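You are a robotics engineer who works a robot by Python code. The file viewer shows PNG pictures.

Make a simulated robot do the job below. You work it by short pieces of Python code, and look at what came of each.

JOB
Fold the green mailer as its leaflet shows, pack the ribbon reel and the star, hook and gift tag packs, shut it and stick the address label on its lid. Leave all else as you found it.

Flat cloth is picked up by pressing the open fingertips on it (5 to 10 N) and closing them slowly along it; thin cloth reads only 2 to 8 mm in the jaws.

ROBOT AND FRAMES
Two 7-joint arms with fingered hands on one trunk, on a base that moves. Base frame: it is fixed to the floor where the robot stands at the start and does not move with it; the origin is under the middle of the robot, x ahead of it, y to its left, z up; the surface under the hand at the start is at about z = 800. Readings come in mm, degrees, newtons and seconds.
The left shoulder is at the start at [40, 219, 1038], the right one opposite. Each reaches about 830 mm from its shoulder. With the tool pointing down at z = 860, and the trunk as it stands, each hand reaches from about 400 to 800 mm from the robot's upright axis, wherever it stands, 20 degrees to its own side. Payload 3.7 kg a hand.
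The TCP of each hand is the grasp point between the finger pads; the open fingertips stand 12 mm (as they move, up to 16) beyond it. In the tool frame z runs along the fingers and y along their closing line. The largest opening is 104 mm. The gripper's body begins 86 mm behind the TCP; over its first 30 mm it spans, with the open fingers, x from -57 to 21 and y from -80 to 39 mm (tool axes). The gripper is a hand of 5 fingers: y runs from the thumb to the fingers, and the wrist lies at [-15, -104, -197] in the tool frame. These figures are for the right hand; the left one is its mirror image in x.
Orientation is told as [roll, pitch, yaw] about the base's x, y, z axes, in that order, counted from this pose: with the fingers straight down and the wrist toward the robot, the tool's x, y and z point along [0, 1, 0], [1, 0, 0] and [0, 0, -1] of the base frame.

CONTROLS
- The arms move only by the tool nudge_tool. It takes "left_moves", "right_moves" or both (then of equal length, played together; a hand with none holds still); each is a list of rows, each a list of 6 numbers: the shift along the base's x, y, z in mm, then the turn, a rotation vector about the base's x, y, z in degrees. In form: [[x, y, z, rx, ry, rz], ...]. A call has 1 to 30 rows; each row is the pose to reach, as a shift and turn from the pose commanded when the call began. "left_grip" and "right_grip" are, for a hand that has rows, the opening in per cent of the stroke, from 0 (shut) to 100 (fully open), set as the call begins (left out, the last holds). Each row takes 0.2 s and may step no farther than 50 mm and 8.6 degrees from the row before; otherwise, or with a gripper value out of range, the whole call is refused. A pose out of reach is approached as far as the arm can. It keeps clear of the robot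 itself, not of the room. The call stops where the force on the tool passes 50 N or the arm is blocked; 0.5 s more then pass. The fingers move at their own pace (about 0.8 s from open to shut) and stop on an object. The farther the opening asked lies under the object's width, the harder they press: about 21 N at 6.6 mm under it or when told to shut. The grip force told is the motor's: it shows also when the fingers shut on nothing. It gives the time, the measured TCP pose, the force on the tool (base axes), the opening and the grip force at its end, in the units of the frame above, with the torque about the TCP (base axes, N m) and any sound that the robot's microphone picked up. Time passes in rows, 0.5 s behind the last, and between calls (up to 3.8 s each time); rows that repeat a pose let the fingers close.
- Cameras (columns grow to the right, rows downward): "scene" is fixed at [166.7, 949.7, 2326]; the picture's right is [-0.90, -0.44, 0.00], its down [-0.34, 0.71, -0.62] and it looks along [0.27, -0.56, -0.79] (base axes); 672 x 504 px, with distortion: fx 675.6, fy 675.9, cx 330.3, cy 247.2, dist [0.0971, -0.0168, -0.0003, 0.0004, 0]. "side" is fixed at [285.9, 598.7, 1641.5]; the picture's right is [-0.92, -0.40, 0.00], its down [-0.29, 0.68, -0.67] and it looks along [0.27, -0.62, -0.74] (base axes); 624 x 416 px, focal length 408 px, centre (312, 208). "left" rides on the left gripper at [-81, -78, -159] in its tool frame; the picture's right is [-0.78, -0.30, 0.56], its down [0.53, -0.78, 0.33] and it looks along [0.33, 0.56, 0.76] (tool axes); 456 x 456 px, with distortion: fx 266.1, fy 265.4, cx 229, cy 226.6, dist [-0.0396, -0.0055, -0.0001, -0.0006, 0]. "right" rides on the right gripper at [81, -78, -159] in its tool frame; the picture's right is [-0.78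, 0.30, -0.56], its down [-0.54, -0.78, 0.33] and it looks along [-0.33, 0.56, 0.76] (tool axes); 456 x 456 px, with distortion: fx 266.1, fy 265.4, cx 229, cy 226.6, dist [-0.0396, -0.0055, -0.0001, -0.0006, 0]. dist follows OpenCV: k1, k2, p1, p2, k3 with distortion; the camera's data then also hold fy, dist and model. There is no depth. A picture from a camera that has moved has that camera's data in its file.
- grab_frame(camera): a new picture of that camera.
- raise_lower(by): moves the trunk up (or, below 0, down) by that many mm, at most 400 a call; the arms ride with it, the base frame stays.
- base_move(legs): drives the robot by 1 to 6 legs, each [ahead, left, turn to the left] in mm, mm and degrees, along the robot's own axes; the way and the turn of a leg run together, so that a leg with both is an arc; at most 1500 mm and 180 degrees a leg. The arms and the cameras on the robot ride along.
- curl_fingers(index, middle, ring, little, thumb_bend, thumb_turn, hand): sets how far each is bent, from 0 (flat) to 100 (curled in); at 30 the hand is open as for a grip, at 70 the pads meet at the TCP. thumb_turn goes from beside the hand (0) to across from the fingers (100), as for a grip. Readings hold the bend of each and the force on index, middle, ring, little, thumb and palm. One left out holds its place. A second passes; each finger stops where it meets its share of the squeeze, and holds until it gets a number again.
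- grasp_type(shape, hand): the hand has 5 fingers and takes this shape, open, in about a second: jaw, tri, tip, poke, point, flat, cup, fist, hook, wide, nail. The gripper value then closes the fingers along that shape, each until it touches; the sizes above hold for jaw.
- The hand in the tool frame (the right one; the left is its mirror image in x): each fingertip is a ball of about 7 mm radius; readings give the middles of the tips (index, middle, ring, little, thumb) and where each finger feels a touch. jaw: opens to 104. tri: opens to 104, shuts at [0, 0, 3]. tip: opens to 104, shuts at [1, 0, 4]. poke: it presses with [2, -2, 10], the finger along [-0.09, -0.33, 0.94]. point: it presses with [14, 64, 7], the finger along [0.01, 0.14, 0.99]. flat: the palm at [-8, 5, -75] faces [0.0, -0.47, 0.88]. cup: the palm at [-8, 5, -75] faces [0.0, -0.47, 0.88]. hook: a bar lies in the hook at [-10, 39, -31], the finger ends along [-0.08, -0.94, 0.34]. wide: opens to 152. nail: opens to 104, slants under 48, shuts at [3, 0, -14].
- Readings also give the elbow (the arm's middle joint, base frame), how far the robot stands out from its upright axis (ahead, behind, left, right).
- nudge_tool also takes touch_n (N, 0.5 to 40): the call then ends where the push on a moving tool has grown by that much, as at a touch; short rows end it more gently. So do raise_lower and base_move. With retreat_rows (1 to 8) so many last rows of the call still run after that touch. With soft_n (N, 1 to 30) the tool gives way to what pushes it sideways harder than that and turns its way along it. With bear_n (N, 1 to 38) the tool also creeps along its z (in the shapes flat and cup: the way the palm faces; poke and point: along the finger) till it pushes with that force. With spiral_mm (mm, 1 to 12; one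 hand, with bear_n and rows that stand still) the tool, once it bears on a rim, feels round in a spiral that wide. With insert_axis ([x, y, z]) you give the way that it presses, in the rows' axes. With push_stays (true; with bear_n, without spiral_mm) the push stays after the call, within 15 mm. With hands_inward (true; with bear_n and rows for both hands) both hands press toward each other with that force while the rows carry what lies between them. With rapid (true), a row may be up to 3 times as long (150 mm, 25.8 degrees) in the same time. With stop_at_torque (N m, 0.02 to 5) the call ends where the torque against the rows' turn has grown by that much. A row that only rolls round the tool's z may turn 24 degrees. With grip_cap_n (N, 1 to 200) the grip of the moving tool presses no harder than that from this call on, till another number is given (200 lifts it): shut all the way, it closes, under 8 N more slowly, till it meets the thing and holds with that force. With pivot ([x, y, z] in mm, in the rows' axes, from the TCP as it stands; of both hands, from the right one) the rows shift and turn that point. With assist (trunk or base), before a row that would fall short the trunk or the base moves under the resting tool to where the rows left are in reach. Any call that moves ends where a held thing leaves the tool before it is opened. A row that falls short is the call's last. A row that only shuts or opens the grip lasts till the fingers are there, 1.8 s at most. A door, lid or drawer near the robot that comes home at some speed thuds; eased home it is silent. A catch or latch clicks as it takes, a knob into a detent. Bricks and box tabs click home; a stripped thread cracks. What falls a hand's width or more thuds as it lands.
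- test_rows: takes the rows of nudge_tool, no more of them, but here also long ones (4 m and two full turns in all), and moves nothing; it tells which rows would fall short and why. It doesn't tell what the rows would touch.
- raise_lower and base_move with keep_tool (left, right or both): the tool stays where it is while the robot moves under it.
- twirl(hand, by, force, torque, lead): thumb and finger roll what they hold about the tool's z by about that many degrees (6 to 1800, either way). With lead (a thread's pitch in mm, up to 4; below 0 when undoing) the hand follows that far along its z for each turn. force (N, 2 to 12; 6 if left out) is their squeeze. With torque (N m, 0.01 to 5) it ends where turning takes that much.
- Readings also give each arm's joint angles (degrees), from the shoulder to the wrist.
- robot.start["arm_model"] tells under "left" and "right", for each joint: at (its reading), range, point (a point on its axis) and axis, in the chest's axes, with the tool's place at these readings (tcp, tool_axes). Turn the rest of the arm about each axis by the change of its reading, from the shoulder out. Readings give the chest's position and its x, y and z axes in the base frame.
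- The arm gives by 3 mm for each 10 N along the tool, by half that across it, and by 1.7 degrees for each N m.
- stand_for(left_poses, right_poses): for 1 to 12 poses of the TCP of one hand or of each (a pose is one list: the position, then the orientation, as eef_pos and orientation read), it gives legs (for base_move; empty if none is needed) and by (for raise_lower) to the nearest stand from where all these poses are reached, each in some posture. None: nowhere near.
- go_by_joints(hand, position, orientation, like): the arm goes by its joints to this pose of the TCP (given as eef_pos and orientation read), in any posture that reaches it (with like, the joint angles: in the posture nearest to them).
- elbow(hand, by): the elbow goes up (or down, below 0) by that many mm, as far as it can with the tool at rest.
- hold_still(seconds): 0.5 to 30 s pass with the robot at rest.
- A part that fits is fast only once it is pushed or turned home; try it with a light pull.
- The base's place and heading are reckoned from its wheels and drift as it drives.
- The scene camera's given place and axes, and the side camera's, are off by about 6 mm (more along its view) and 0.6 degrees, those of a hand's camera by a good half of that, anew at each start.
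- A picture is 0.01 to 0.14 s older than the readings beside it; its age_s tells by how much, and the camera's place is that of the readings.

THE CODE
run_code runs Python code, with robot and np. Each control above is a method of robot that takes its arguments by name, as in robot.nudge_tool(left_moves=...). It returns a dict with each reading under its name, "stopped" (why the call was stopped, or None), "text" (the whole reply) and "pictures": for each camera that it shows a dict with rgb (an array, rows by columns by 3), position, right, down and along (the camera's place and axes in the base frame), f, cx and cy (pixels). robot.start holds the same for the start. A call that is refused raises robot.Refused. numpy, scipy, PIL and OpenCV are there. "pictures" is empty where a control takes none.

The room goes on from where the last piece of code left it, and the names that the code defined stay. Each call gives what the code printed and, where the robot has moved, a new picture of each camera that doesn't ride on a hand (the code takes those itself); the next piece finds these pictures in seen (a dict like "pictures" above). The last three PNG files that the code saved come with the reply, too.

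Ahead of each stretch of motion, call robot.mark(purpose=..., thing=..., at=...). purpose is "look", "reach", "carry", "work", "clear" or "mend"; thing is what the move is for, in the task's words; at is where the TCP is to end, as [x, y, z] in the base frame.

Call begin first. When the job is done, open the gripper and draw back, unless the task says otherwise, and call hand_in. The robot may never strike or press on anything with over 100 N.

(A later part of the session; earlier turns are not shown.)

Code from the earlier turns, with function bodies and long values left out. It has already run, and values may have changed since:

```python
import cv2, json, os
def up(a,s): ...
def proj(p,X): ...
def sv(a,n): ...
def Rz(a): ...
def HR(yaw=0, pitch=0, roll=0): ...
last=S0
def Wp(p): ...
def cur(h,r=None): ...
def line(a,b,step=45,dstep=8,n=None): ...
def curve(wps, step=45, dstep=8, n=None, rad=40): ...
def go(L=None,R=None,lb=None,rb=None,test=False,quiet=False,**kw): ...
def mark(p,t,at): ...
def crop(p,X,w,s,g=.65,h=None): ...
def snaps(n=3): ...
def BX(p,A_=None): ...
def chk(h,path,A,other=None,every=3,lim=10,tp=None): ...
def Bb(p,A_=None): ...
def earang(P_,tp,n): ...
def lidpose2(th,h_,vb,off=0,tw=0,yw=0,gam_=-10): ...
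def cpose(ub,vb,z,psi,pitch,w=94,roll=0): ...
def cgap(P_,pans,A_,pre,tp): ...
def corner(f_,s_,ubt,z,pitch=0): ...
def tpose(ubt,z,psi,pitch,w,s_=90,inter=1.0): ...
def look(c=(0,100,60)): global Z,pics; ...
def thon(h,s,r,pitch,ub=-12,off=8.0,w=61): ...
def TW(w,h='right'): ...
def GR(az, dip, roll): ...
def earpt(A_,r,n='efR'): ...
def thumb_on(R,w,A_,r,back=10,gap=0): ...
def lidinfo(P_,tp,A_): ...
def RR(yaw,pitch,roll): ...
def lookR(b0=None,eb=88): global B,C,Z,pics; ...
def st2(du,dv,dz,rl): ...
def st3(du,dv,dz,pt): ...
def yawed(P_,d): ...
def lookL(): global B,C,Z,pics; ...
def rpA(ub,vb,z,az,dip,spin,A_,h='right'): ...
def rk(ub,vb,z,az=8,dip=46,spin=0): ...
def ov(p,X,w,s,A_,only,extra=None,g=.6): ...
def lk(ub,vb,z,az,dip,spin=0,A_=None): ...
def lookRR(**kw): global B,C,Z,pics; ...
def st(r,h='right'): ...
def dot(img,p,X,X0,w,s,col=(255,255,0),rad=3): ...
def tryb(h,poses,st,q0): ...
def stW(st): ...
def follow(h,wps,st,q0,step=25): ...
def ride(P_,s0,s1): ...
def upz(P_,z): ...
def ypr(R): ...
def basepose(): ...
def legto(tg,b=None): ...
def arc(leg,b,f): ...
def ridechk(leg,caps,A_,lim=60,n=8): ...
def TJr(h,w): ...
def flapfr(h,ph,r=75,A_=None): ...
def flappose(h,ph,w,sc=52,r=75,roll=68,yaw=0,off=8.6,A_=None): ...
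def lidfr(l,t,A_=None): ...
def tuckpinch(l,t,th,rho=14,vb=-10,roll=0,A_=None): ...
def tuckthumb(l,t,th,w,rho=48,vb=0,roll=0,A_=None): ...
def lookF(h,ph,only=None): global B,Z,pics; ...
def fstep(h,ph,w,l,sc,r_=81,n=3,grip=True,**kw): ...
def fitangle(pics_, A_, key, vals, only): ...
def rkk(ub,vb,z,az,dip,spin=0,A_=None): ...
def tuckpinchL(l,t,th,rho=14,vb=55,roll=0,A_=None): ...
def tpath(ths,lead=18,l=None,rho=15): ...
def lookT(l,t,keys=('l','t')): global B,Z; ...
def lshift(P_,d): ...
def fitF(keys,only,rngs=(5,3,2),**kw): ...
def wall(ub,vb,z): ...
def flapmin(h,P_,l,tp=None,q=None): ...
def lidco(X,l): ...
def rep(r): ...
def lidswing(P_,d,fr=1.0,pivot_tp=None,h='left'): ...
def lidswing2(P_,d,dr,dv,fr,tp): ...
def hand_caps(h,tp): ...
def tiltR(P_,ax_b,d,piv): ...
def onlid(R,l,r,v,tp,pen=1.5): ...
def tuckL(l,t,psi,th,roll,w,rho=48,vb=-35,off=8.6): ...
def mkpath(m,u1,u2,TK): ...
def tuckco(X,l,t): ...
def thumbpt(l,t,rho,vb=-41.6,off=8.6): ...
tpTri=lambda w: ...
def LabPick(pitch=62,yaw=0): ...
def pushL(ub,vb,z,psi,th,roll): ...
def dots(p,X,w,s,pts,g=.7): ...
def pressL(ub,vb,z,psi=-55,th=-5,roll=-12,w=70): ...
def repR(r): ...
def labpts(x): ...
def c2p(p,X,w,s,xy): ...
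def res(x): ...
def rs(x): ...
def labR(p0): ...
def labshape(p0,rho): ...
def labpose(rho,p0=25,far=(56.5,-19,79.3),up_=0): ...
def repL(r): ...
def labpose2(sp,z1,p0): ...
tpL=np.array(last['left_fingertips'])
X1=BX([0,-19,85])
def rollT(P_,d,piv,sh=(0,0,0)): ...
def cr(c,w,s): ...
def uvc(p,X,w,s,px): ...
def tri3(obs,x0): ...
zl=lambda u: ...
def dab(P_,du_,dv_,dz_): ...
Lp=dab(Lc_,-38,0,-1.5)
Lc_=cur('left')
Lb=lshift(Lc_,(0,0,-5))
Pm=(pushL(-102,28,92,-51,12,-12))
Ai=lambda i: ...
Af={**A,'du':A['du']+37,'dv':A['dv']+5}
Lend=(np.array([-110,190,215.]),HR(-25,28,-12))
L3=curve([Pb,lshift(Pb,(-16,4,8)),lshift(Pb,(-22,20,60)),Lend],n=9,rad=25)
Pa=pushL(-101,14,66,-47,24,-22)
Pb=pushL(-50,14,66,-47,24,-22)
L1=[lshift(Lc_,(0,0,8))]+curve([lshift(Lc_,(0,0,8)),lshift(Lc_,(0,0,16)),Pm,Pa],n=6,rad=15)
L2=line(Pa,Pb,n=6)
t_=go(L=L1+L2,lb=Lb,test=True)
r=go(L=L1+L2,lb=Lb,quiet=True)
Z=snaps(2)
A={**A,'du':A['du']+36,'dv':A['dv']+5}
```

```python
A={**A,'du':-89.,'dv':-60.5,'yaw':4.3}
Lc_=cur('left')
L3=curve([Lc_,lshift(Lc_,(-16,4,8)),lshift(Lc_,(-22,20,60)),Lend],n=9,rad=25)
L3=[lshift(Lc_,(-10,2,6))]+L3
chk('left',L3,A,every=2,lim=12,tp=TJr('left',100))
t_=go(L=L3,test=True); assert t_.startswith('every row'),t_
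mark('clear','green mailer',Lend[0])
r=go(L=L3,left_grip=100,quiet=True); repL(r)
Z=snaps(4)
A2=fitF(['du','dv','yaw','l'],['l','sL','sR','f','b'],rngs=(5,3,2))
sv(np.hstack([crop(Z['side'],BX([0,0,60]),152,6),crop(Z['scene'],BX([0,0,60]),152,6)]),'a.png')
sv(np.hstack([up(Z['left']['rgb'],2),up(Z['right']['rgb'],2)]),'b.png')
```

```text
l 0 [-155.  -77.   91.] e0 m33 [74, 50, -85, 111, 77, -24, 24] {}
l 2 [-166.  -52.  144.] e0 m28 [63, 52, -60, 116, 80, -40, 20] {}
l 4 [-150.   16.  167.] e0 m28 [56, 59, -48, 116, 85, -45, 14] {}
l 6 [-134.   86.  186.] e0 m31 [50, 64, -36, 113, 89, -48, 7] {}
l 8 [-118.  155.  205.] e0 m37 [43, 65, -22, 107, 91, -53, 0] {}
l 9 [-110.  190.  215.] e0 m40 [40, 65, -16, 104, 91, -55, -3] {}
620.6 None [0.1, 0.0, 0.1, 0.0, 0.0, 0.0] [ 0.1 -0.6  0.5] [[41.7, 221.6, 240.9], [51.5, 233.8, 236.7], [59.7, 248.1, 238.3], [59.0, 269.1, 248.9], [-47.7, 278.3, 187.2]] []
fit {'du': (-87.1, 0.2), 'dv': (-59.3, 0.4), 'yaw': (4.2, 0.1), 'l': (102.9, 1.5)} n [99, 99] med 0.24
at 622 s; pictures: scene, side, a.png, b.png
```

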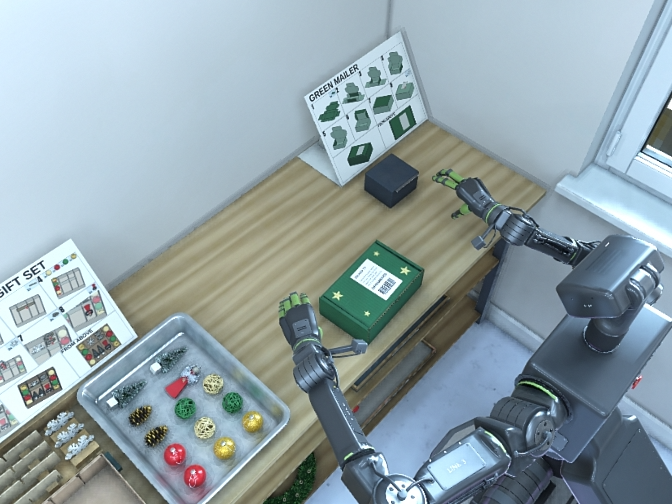

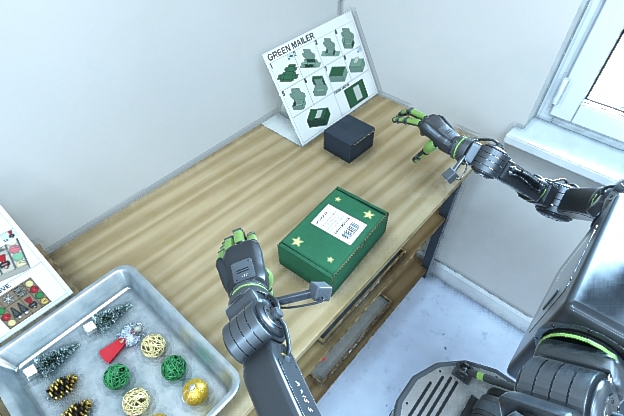

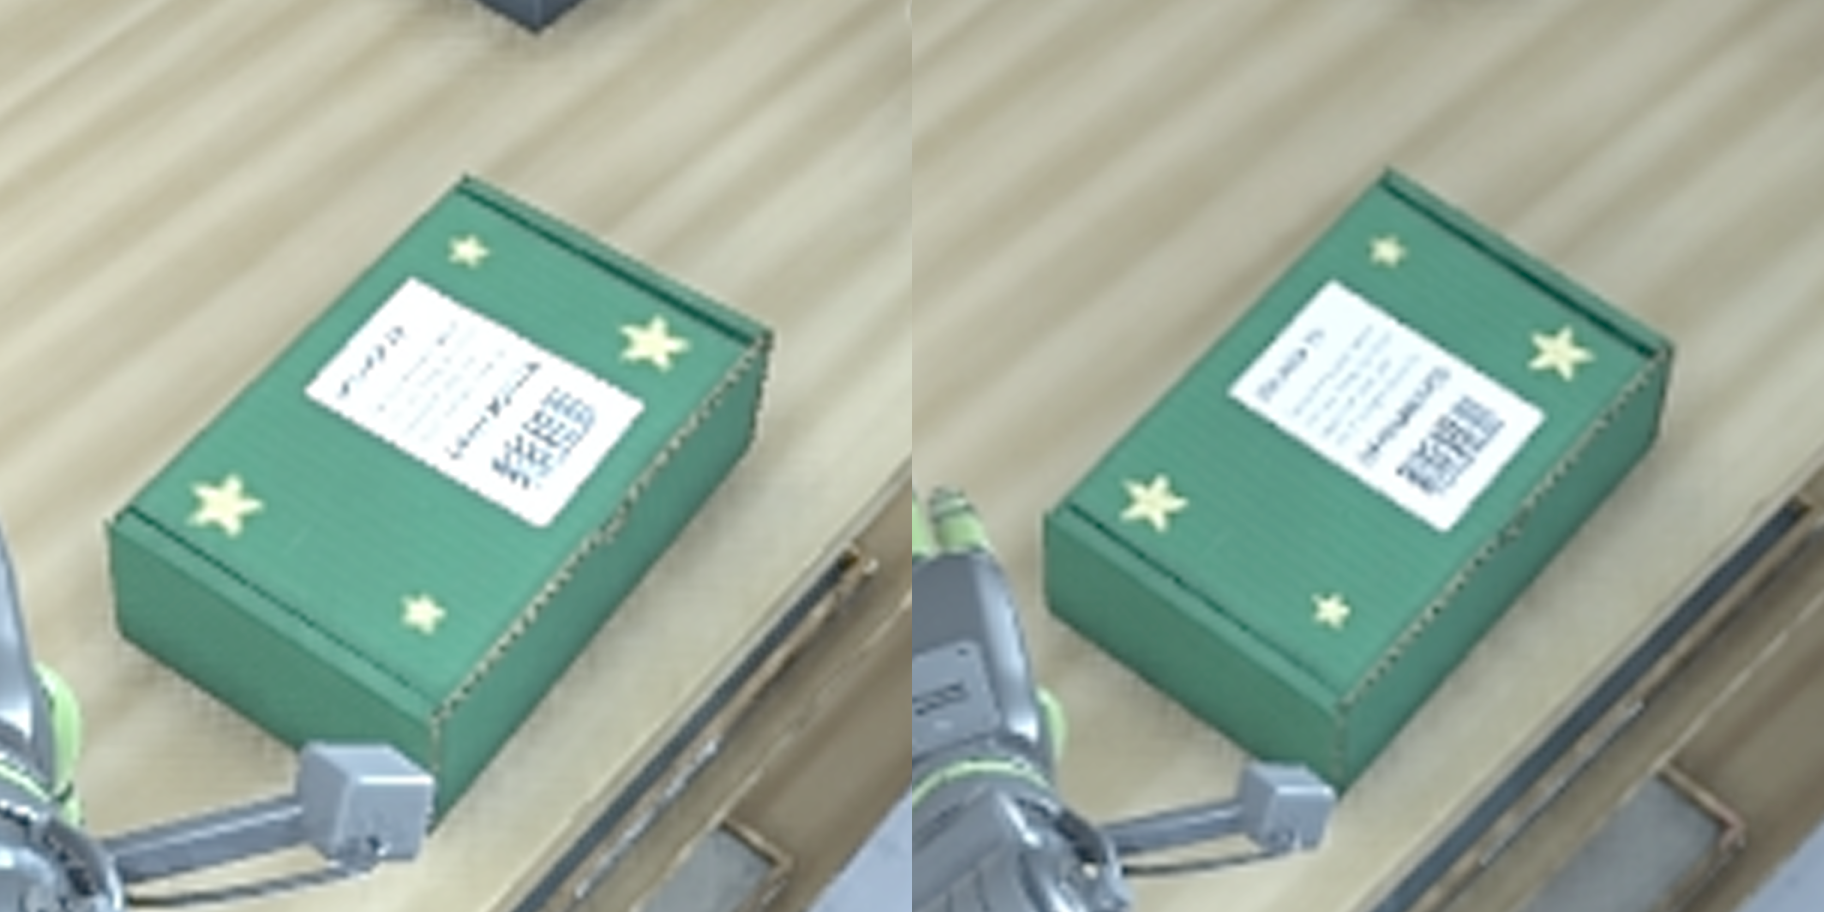

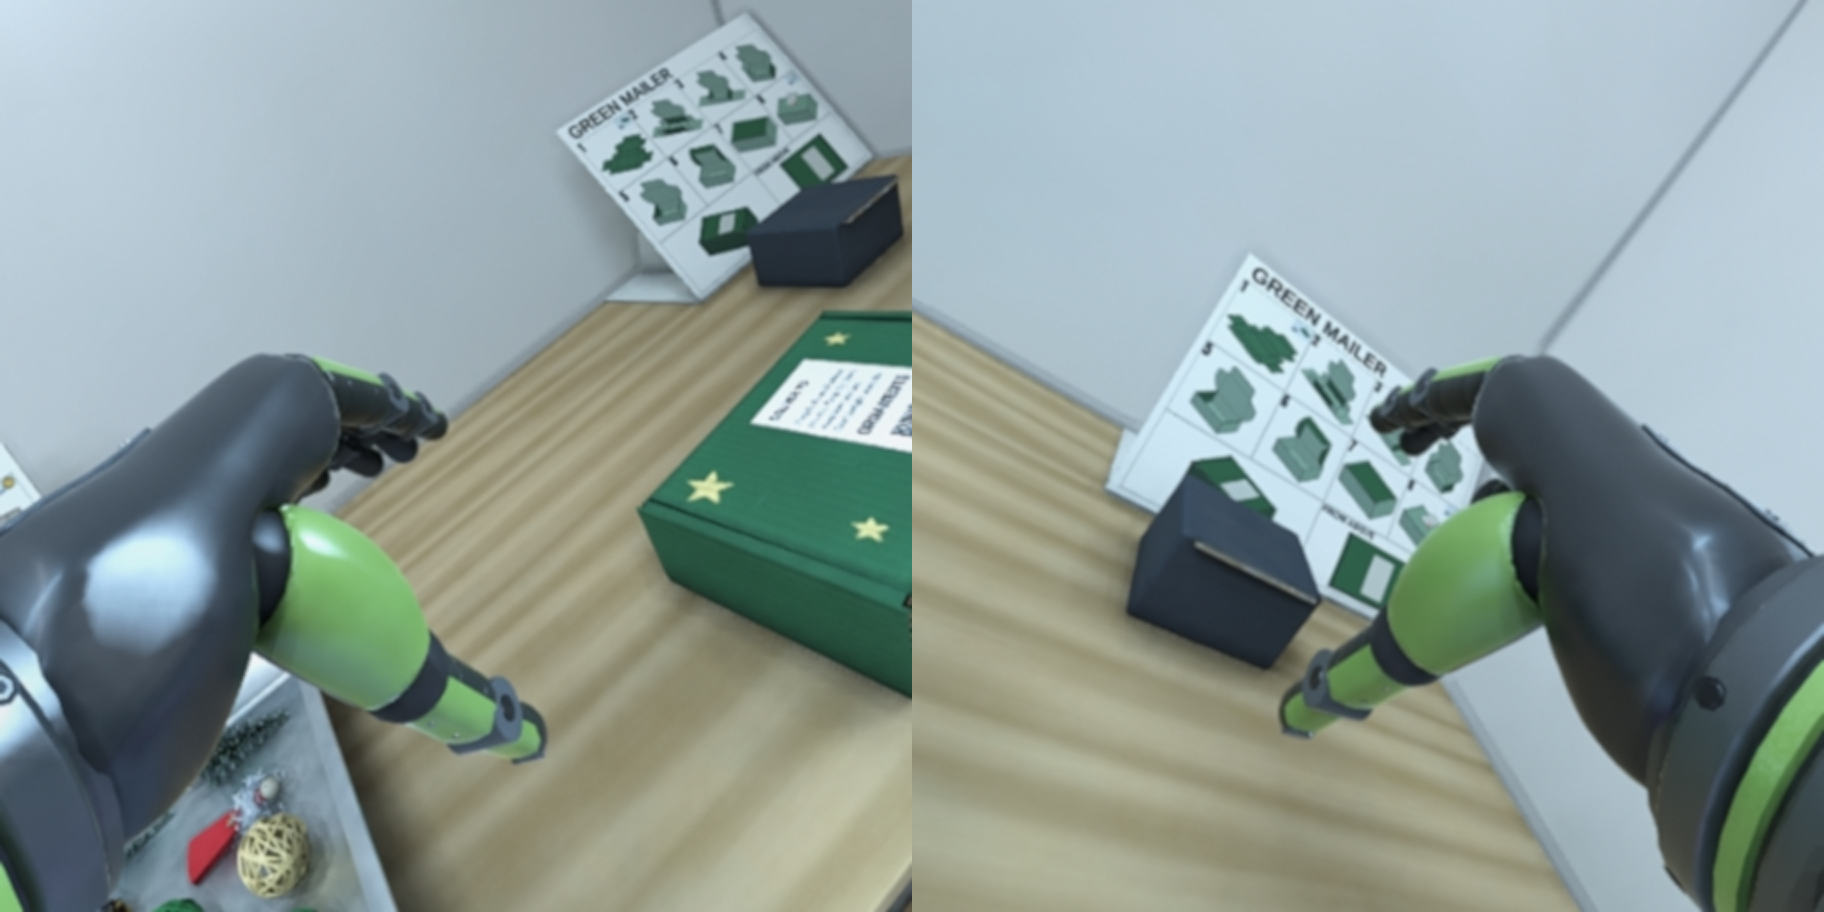

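```python
s0=robot.start['pictures']
sv(np.vstack([np.hstack([s0['scene']['rgb'],Z['scene']['rgb']]),np.hstack([np.pad(s0['side']['rgb'],((0,0),(0,48),(0,0))),np.pad(Z['side']['rgb'],((0,0),(0,48),(0,0)))])]),'a.png')
def topB(p,z,s=3):
    us=np.arange(100,-100,-1/s); vs=np.arange(140,-140,-1/s); V,U=np.meshgrid(vs,us)
    P=np.stack([U,V,np.full_like(U,z)],-1).reshape(-1,3)@Rz(4.25).T+[-83.1,-56,0]
    uv=proj(p,Wp(P)).reshape(*U.shape,2).astype(np.float32)
    return cv2.remap(p['rgb'],uv[...,0],uv[...,1],cv2.INTER_CUBIC)
T=topB(Z['side'],78); T2=topB(Z['scene'],78)
for im in (T,T2):
    m=((im.min(2)>200)&(im[...,2].astype(int)>=im[...,0].astype(int)-8)).astype(np.uint8)
    m=cv2.morphologyEx(m,cv2.MORPH_CLOSE,np.ones((31,31),np.uint8))
    c=max(cv2.findContours(m,cv2.RETR_EXTERNAL,cv2.CHAIN_APPROX_NONE)[0],key=cv2.contourArea); (cx,cy),(w_,h_),an=cv2.minAreaRect(c)
    print('label centre u,v',round(100-cy/3,1),round(140-cx/3,1),'size',round(w_/3,1),round(h_/3,1),'angle',round(an,1))
lf=cv2.resize(Z['side']['rgb'][0:150,255:405],(600,600),interpolation=cv2.INTER_CUBIC)
sv(np.hstack([T,lf]),'b.png')
print(last['left_gripper_width'],last['right_gripper_width'])
```

```text
label centre u,v -2.2 -21.1 size 118.1 77.6 angle 89.8
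label centre u,v -2.5 -20.9 size 115.8 75.7 angle 89.5
95.1 101.3
at 622 s; pictures: a.png, b.png
```

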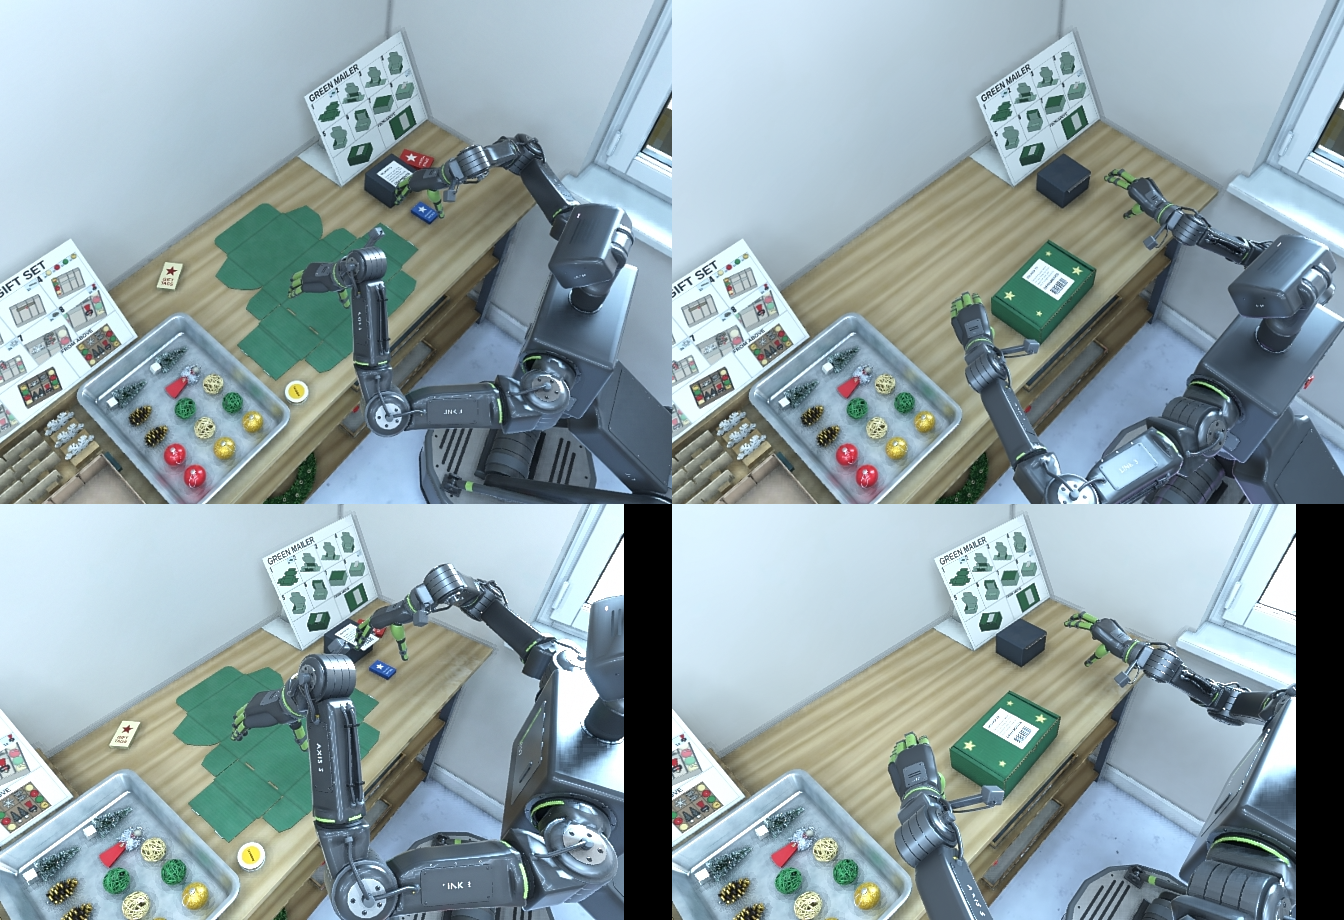

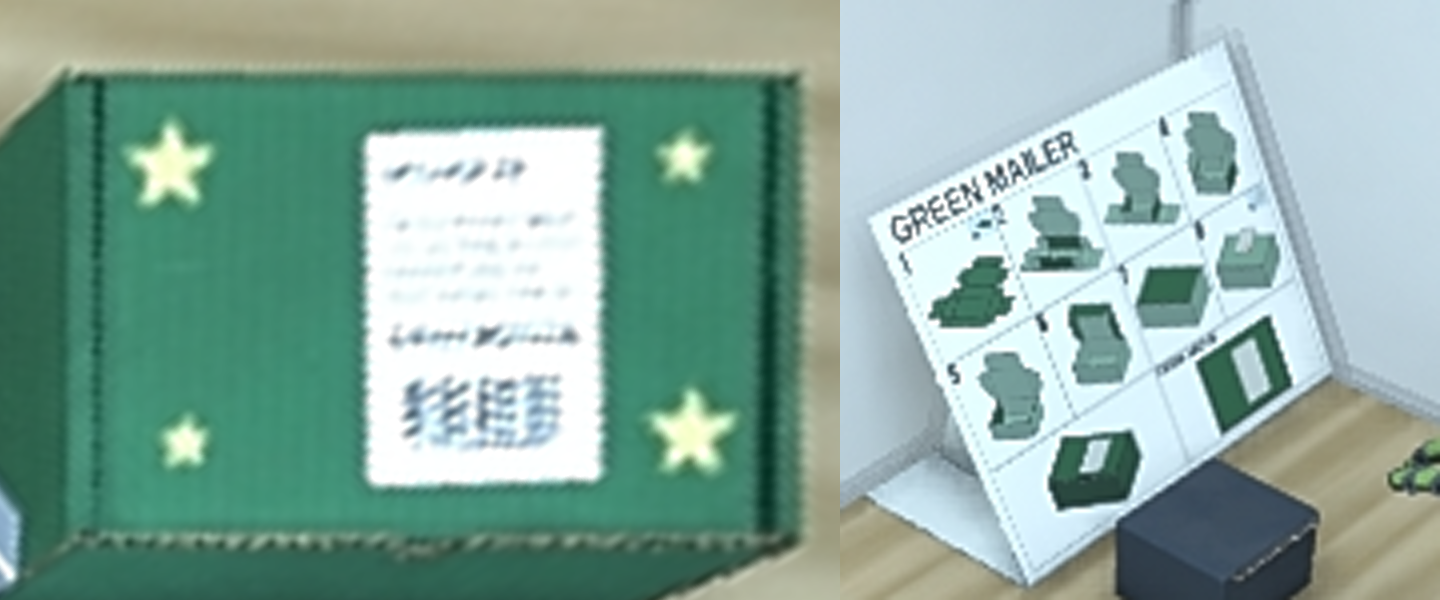

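Request:
hand_in()

```text
Handed in.
```

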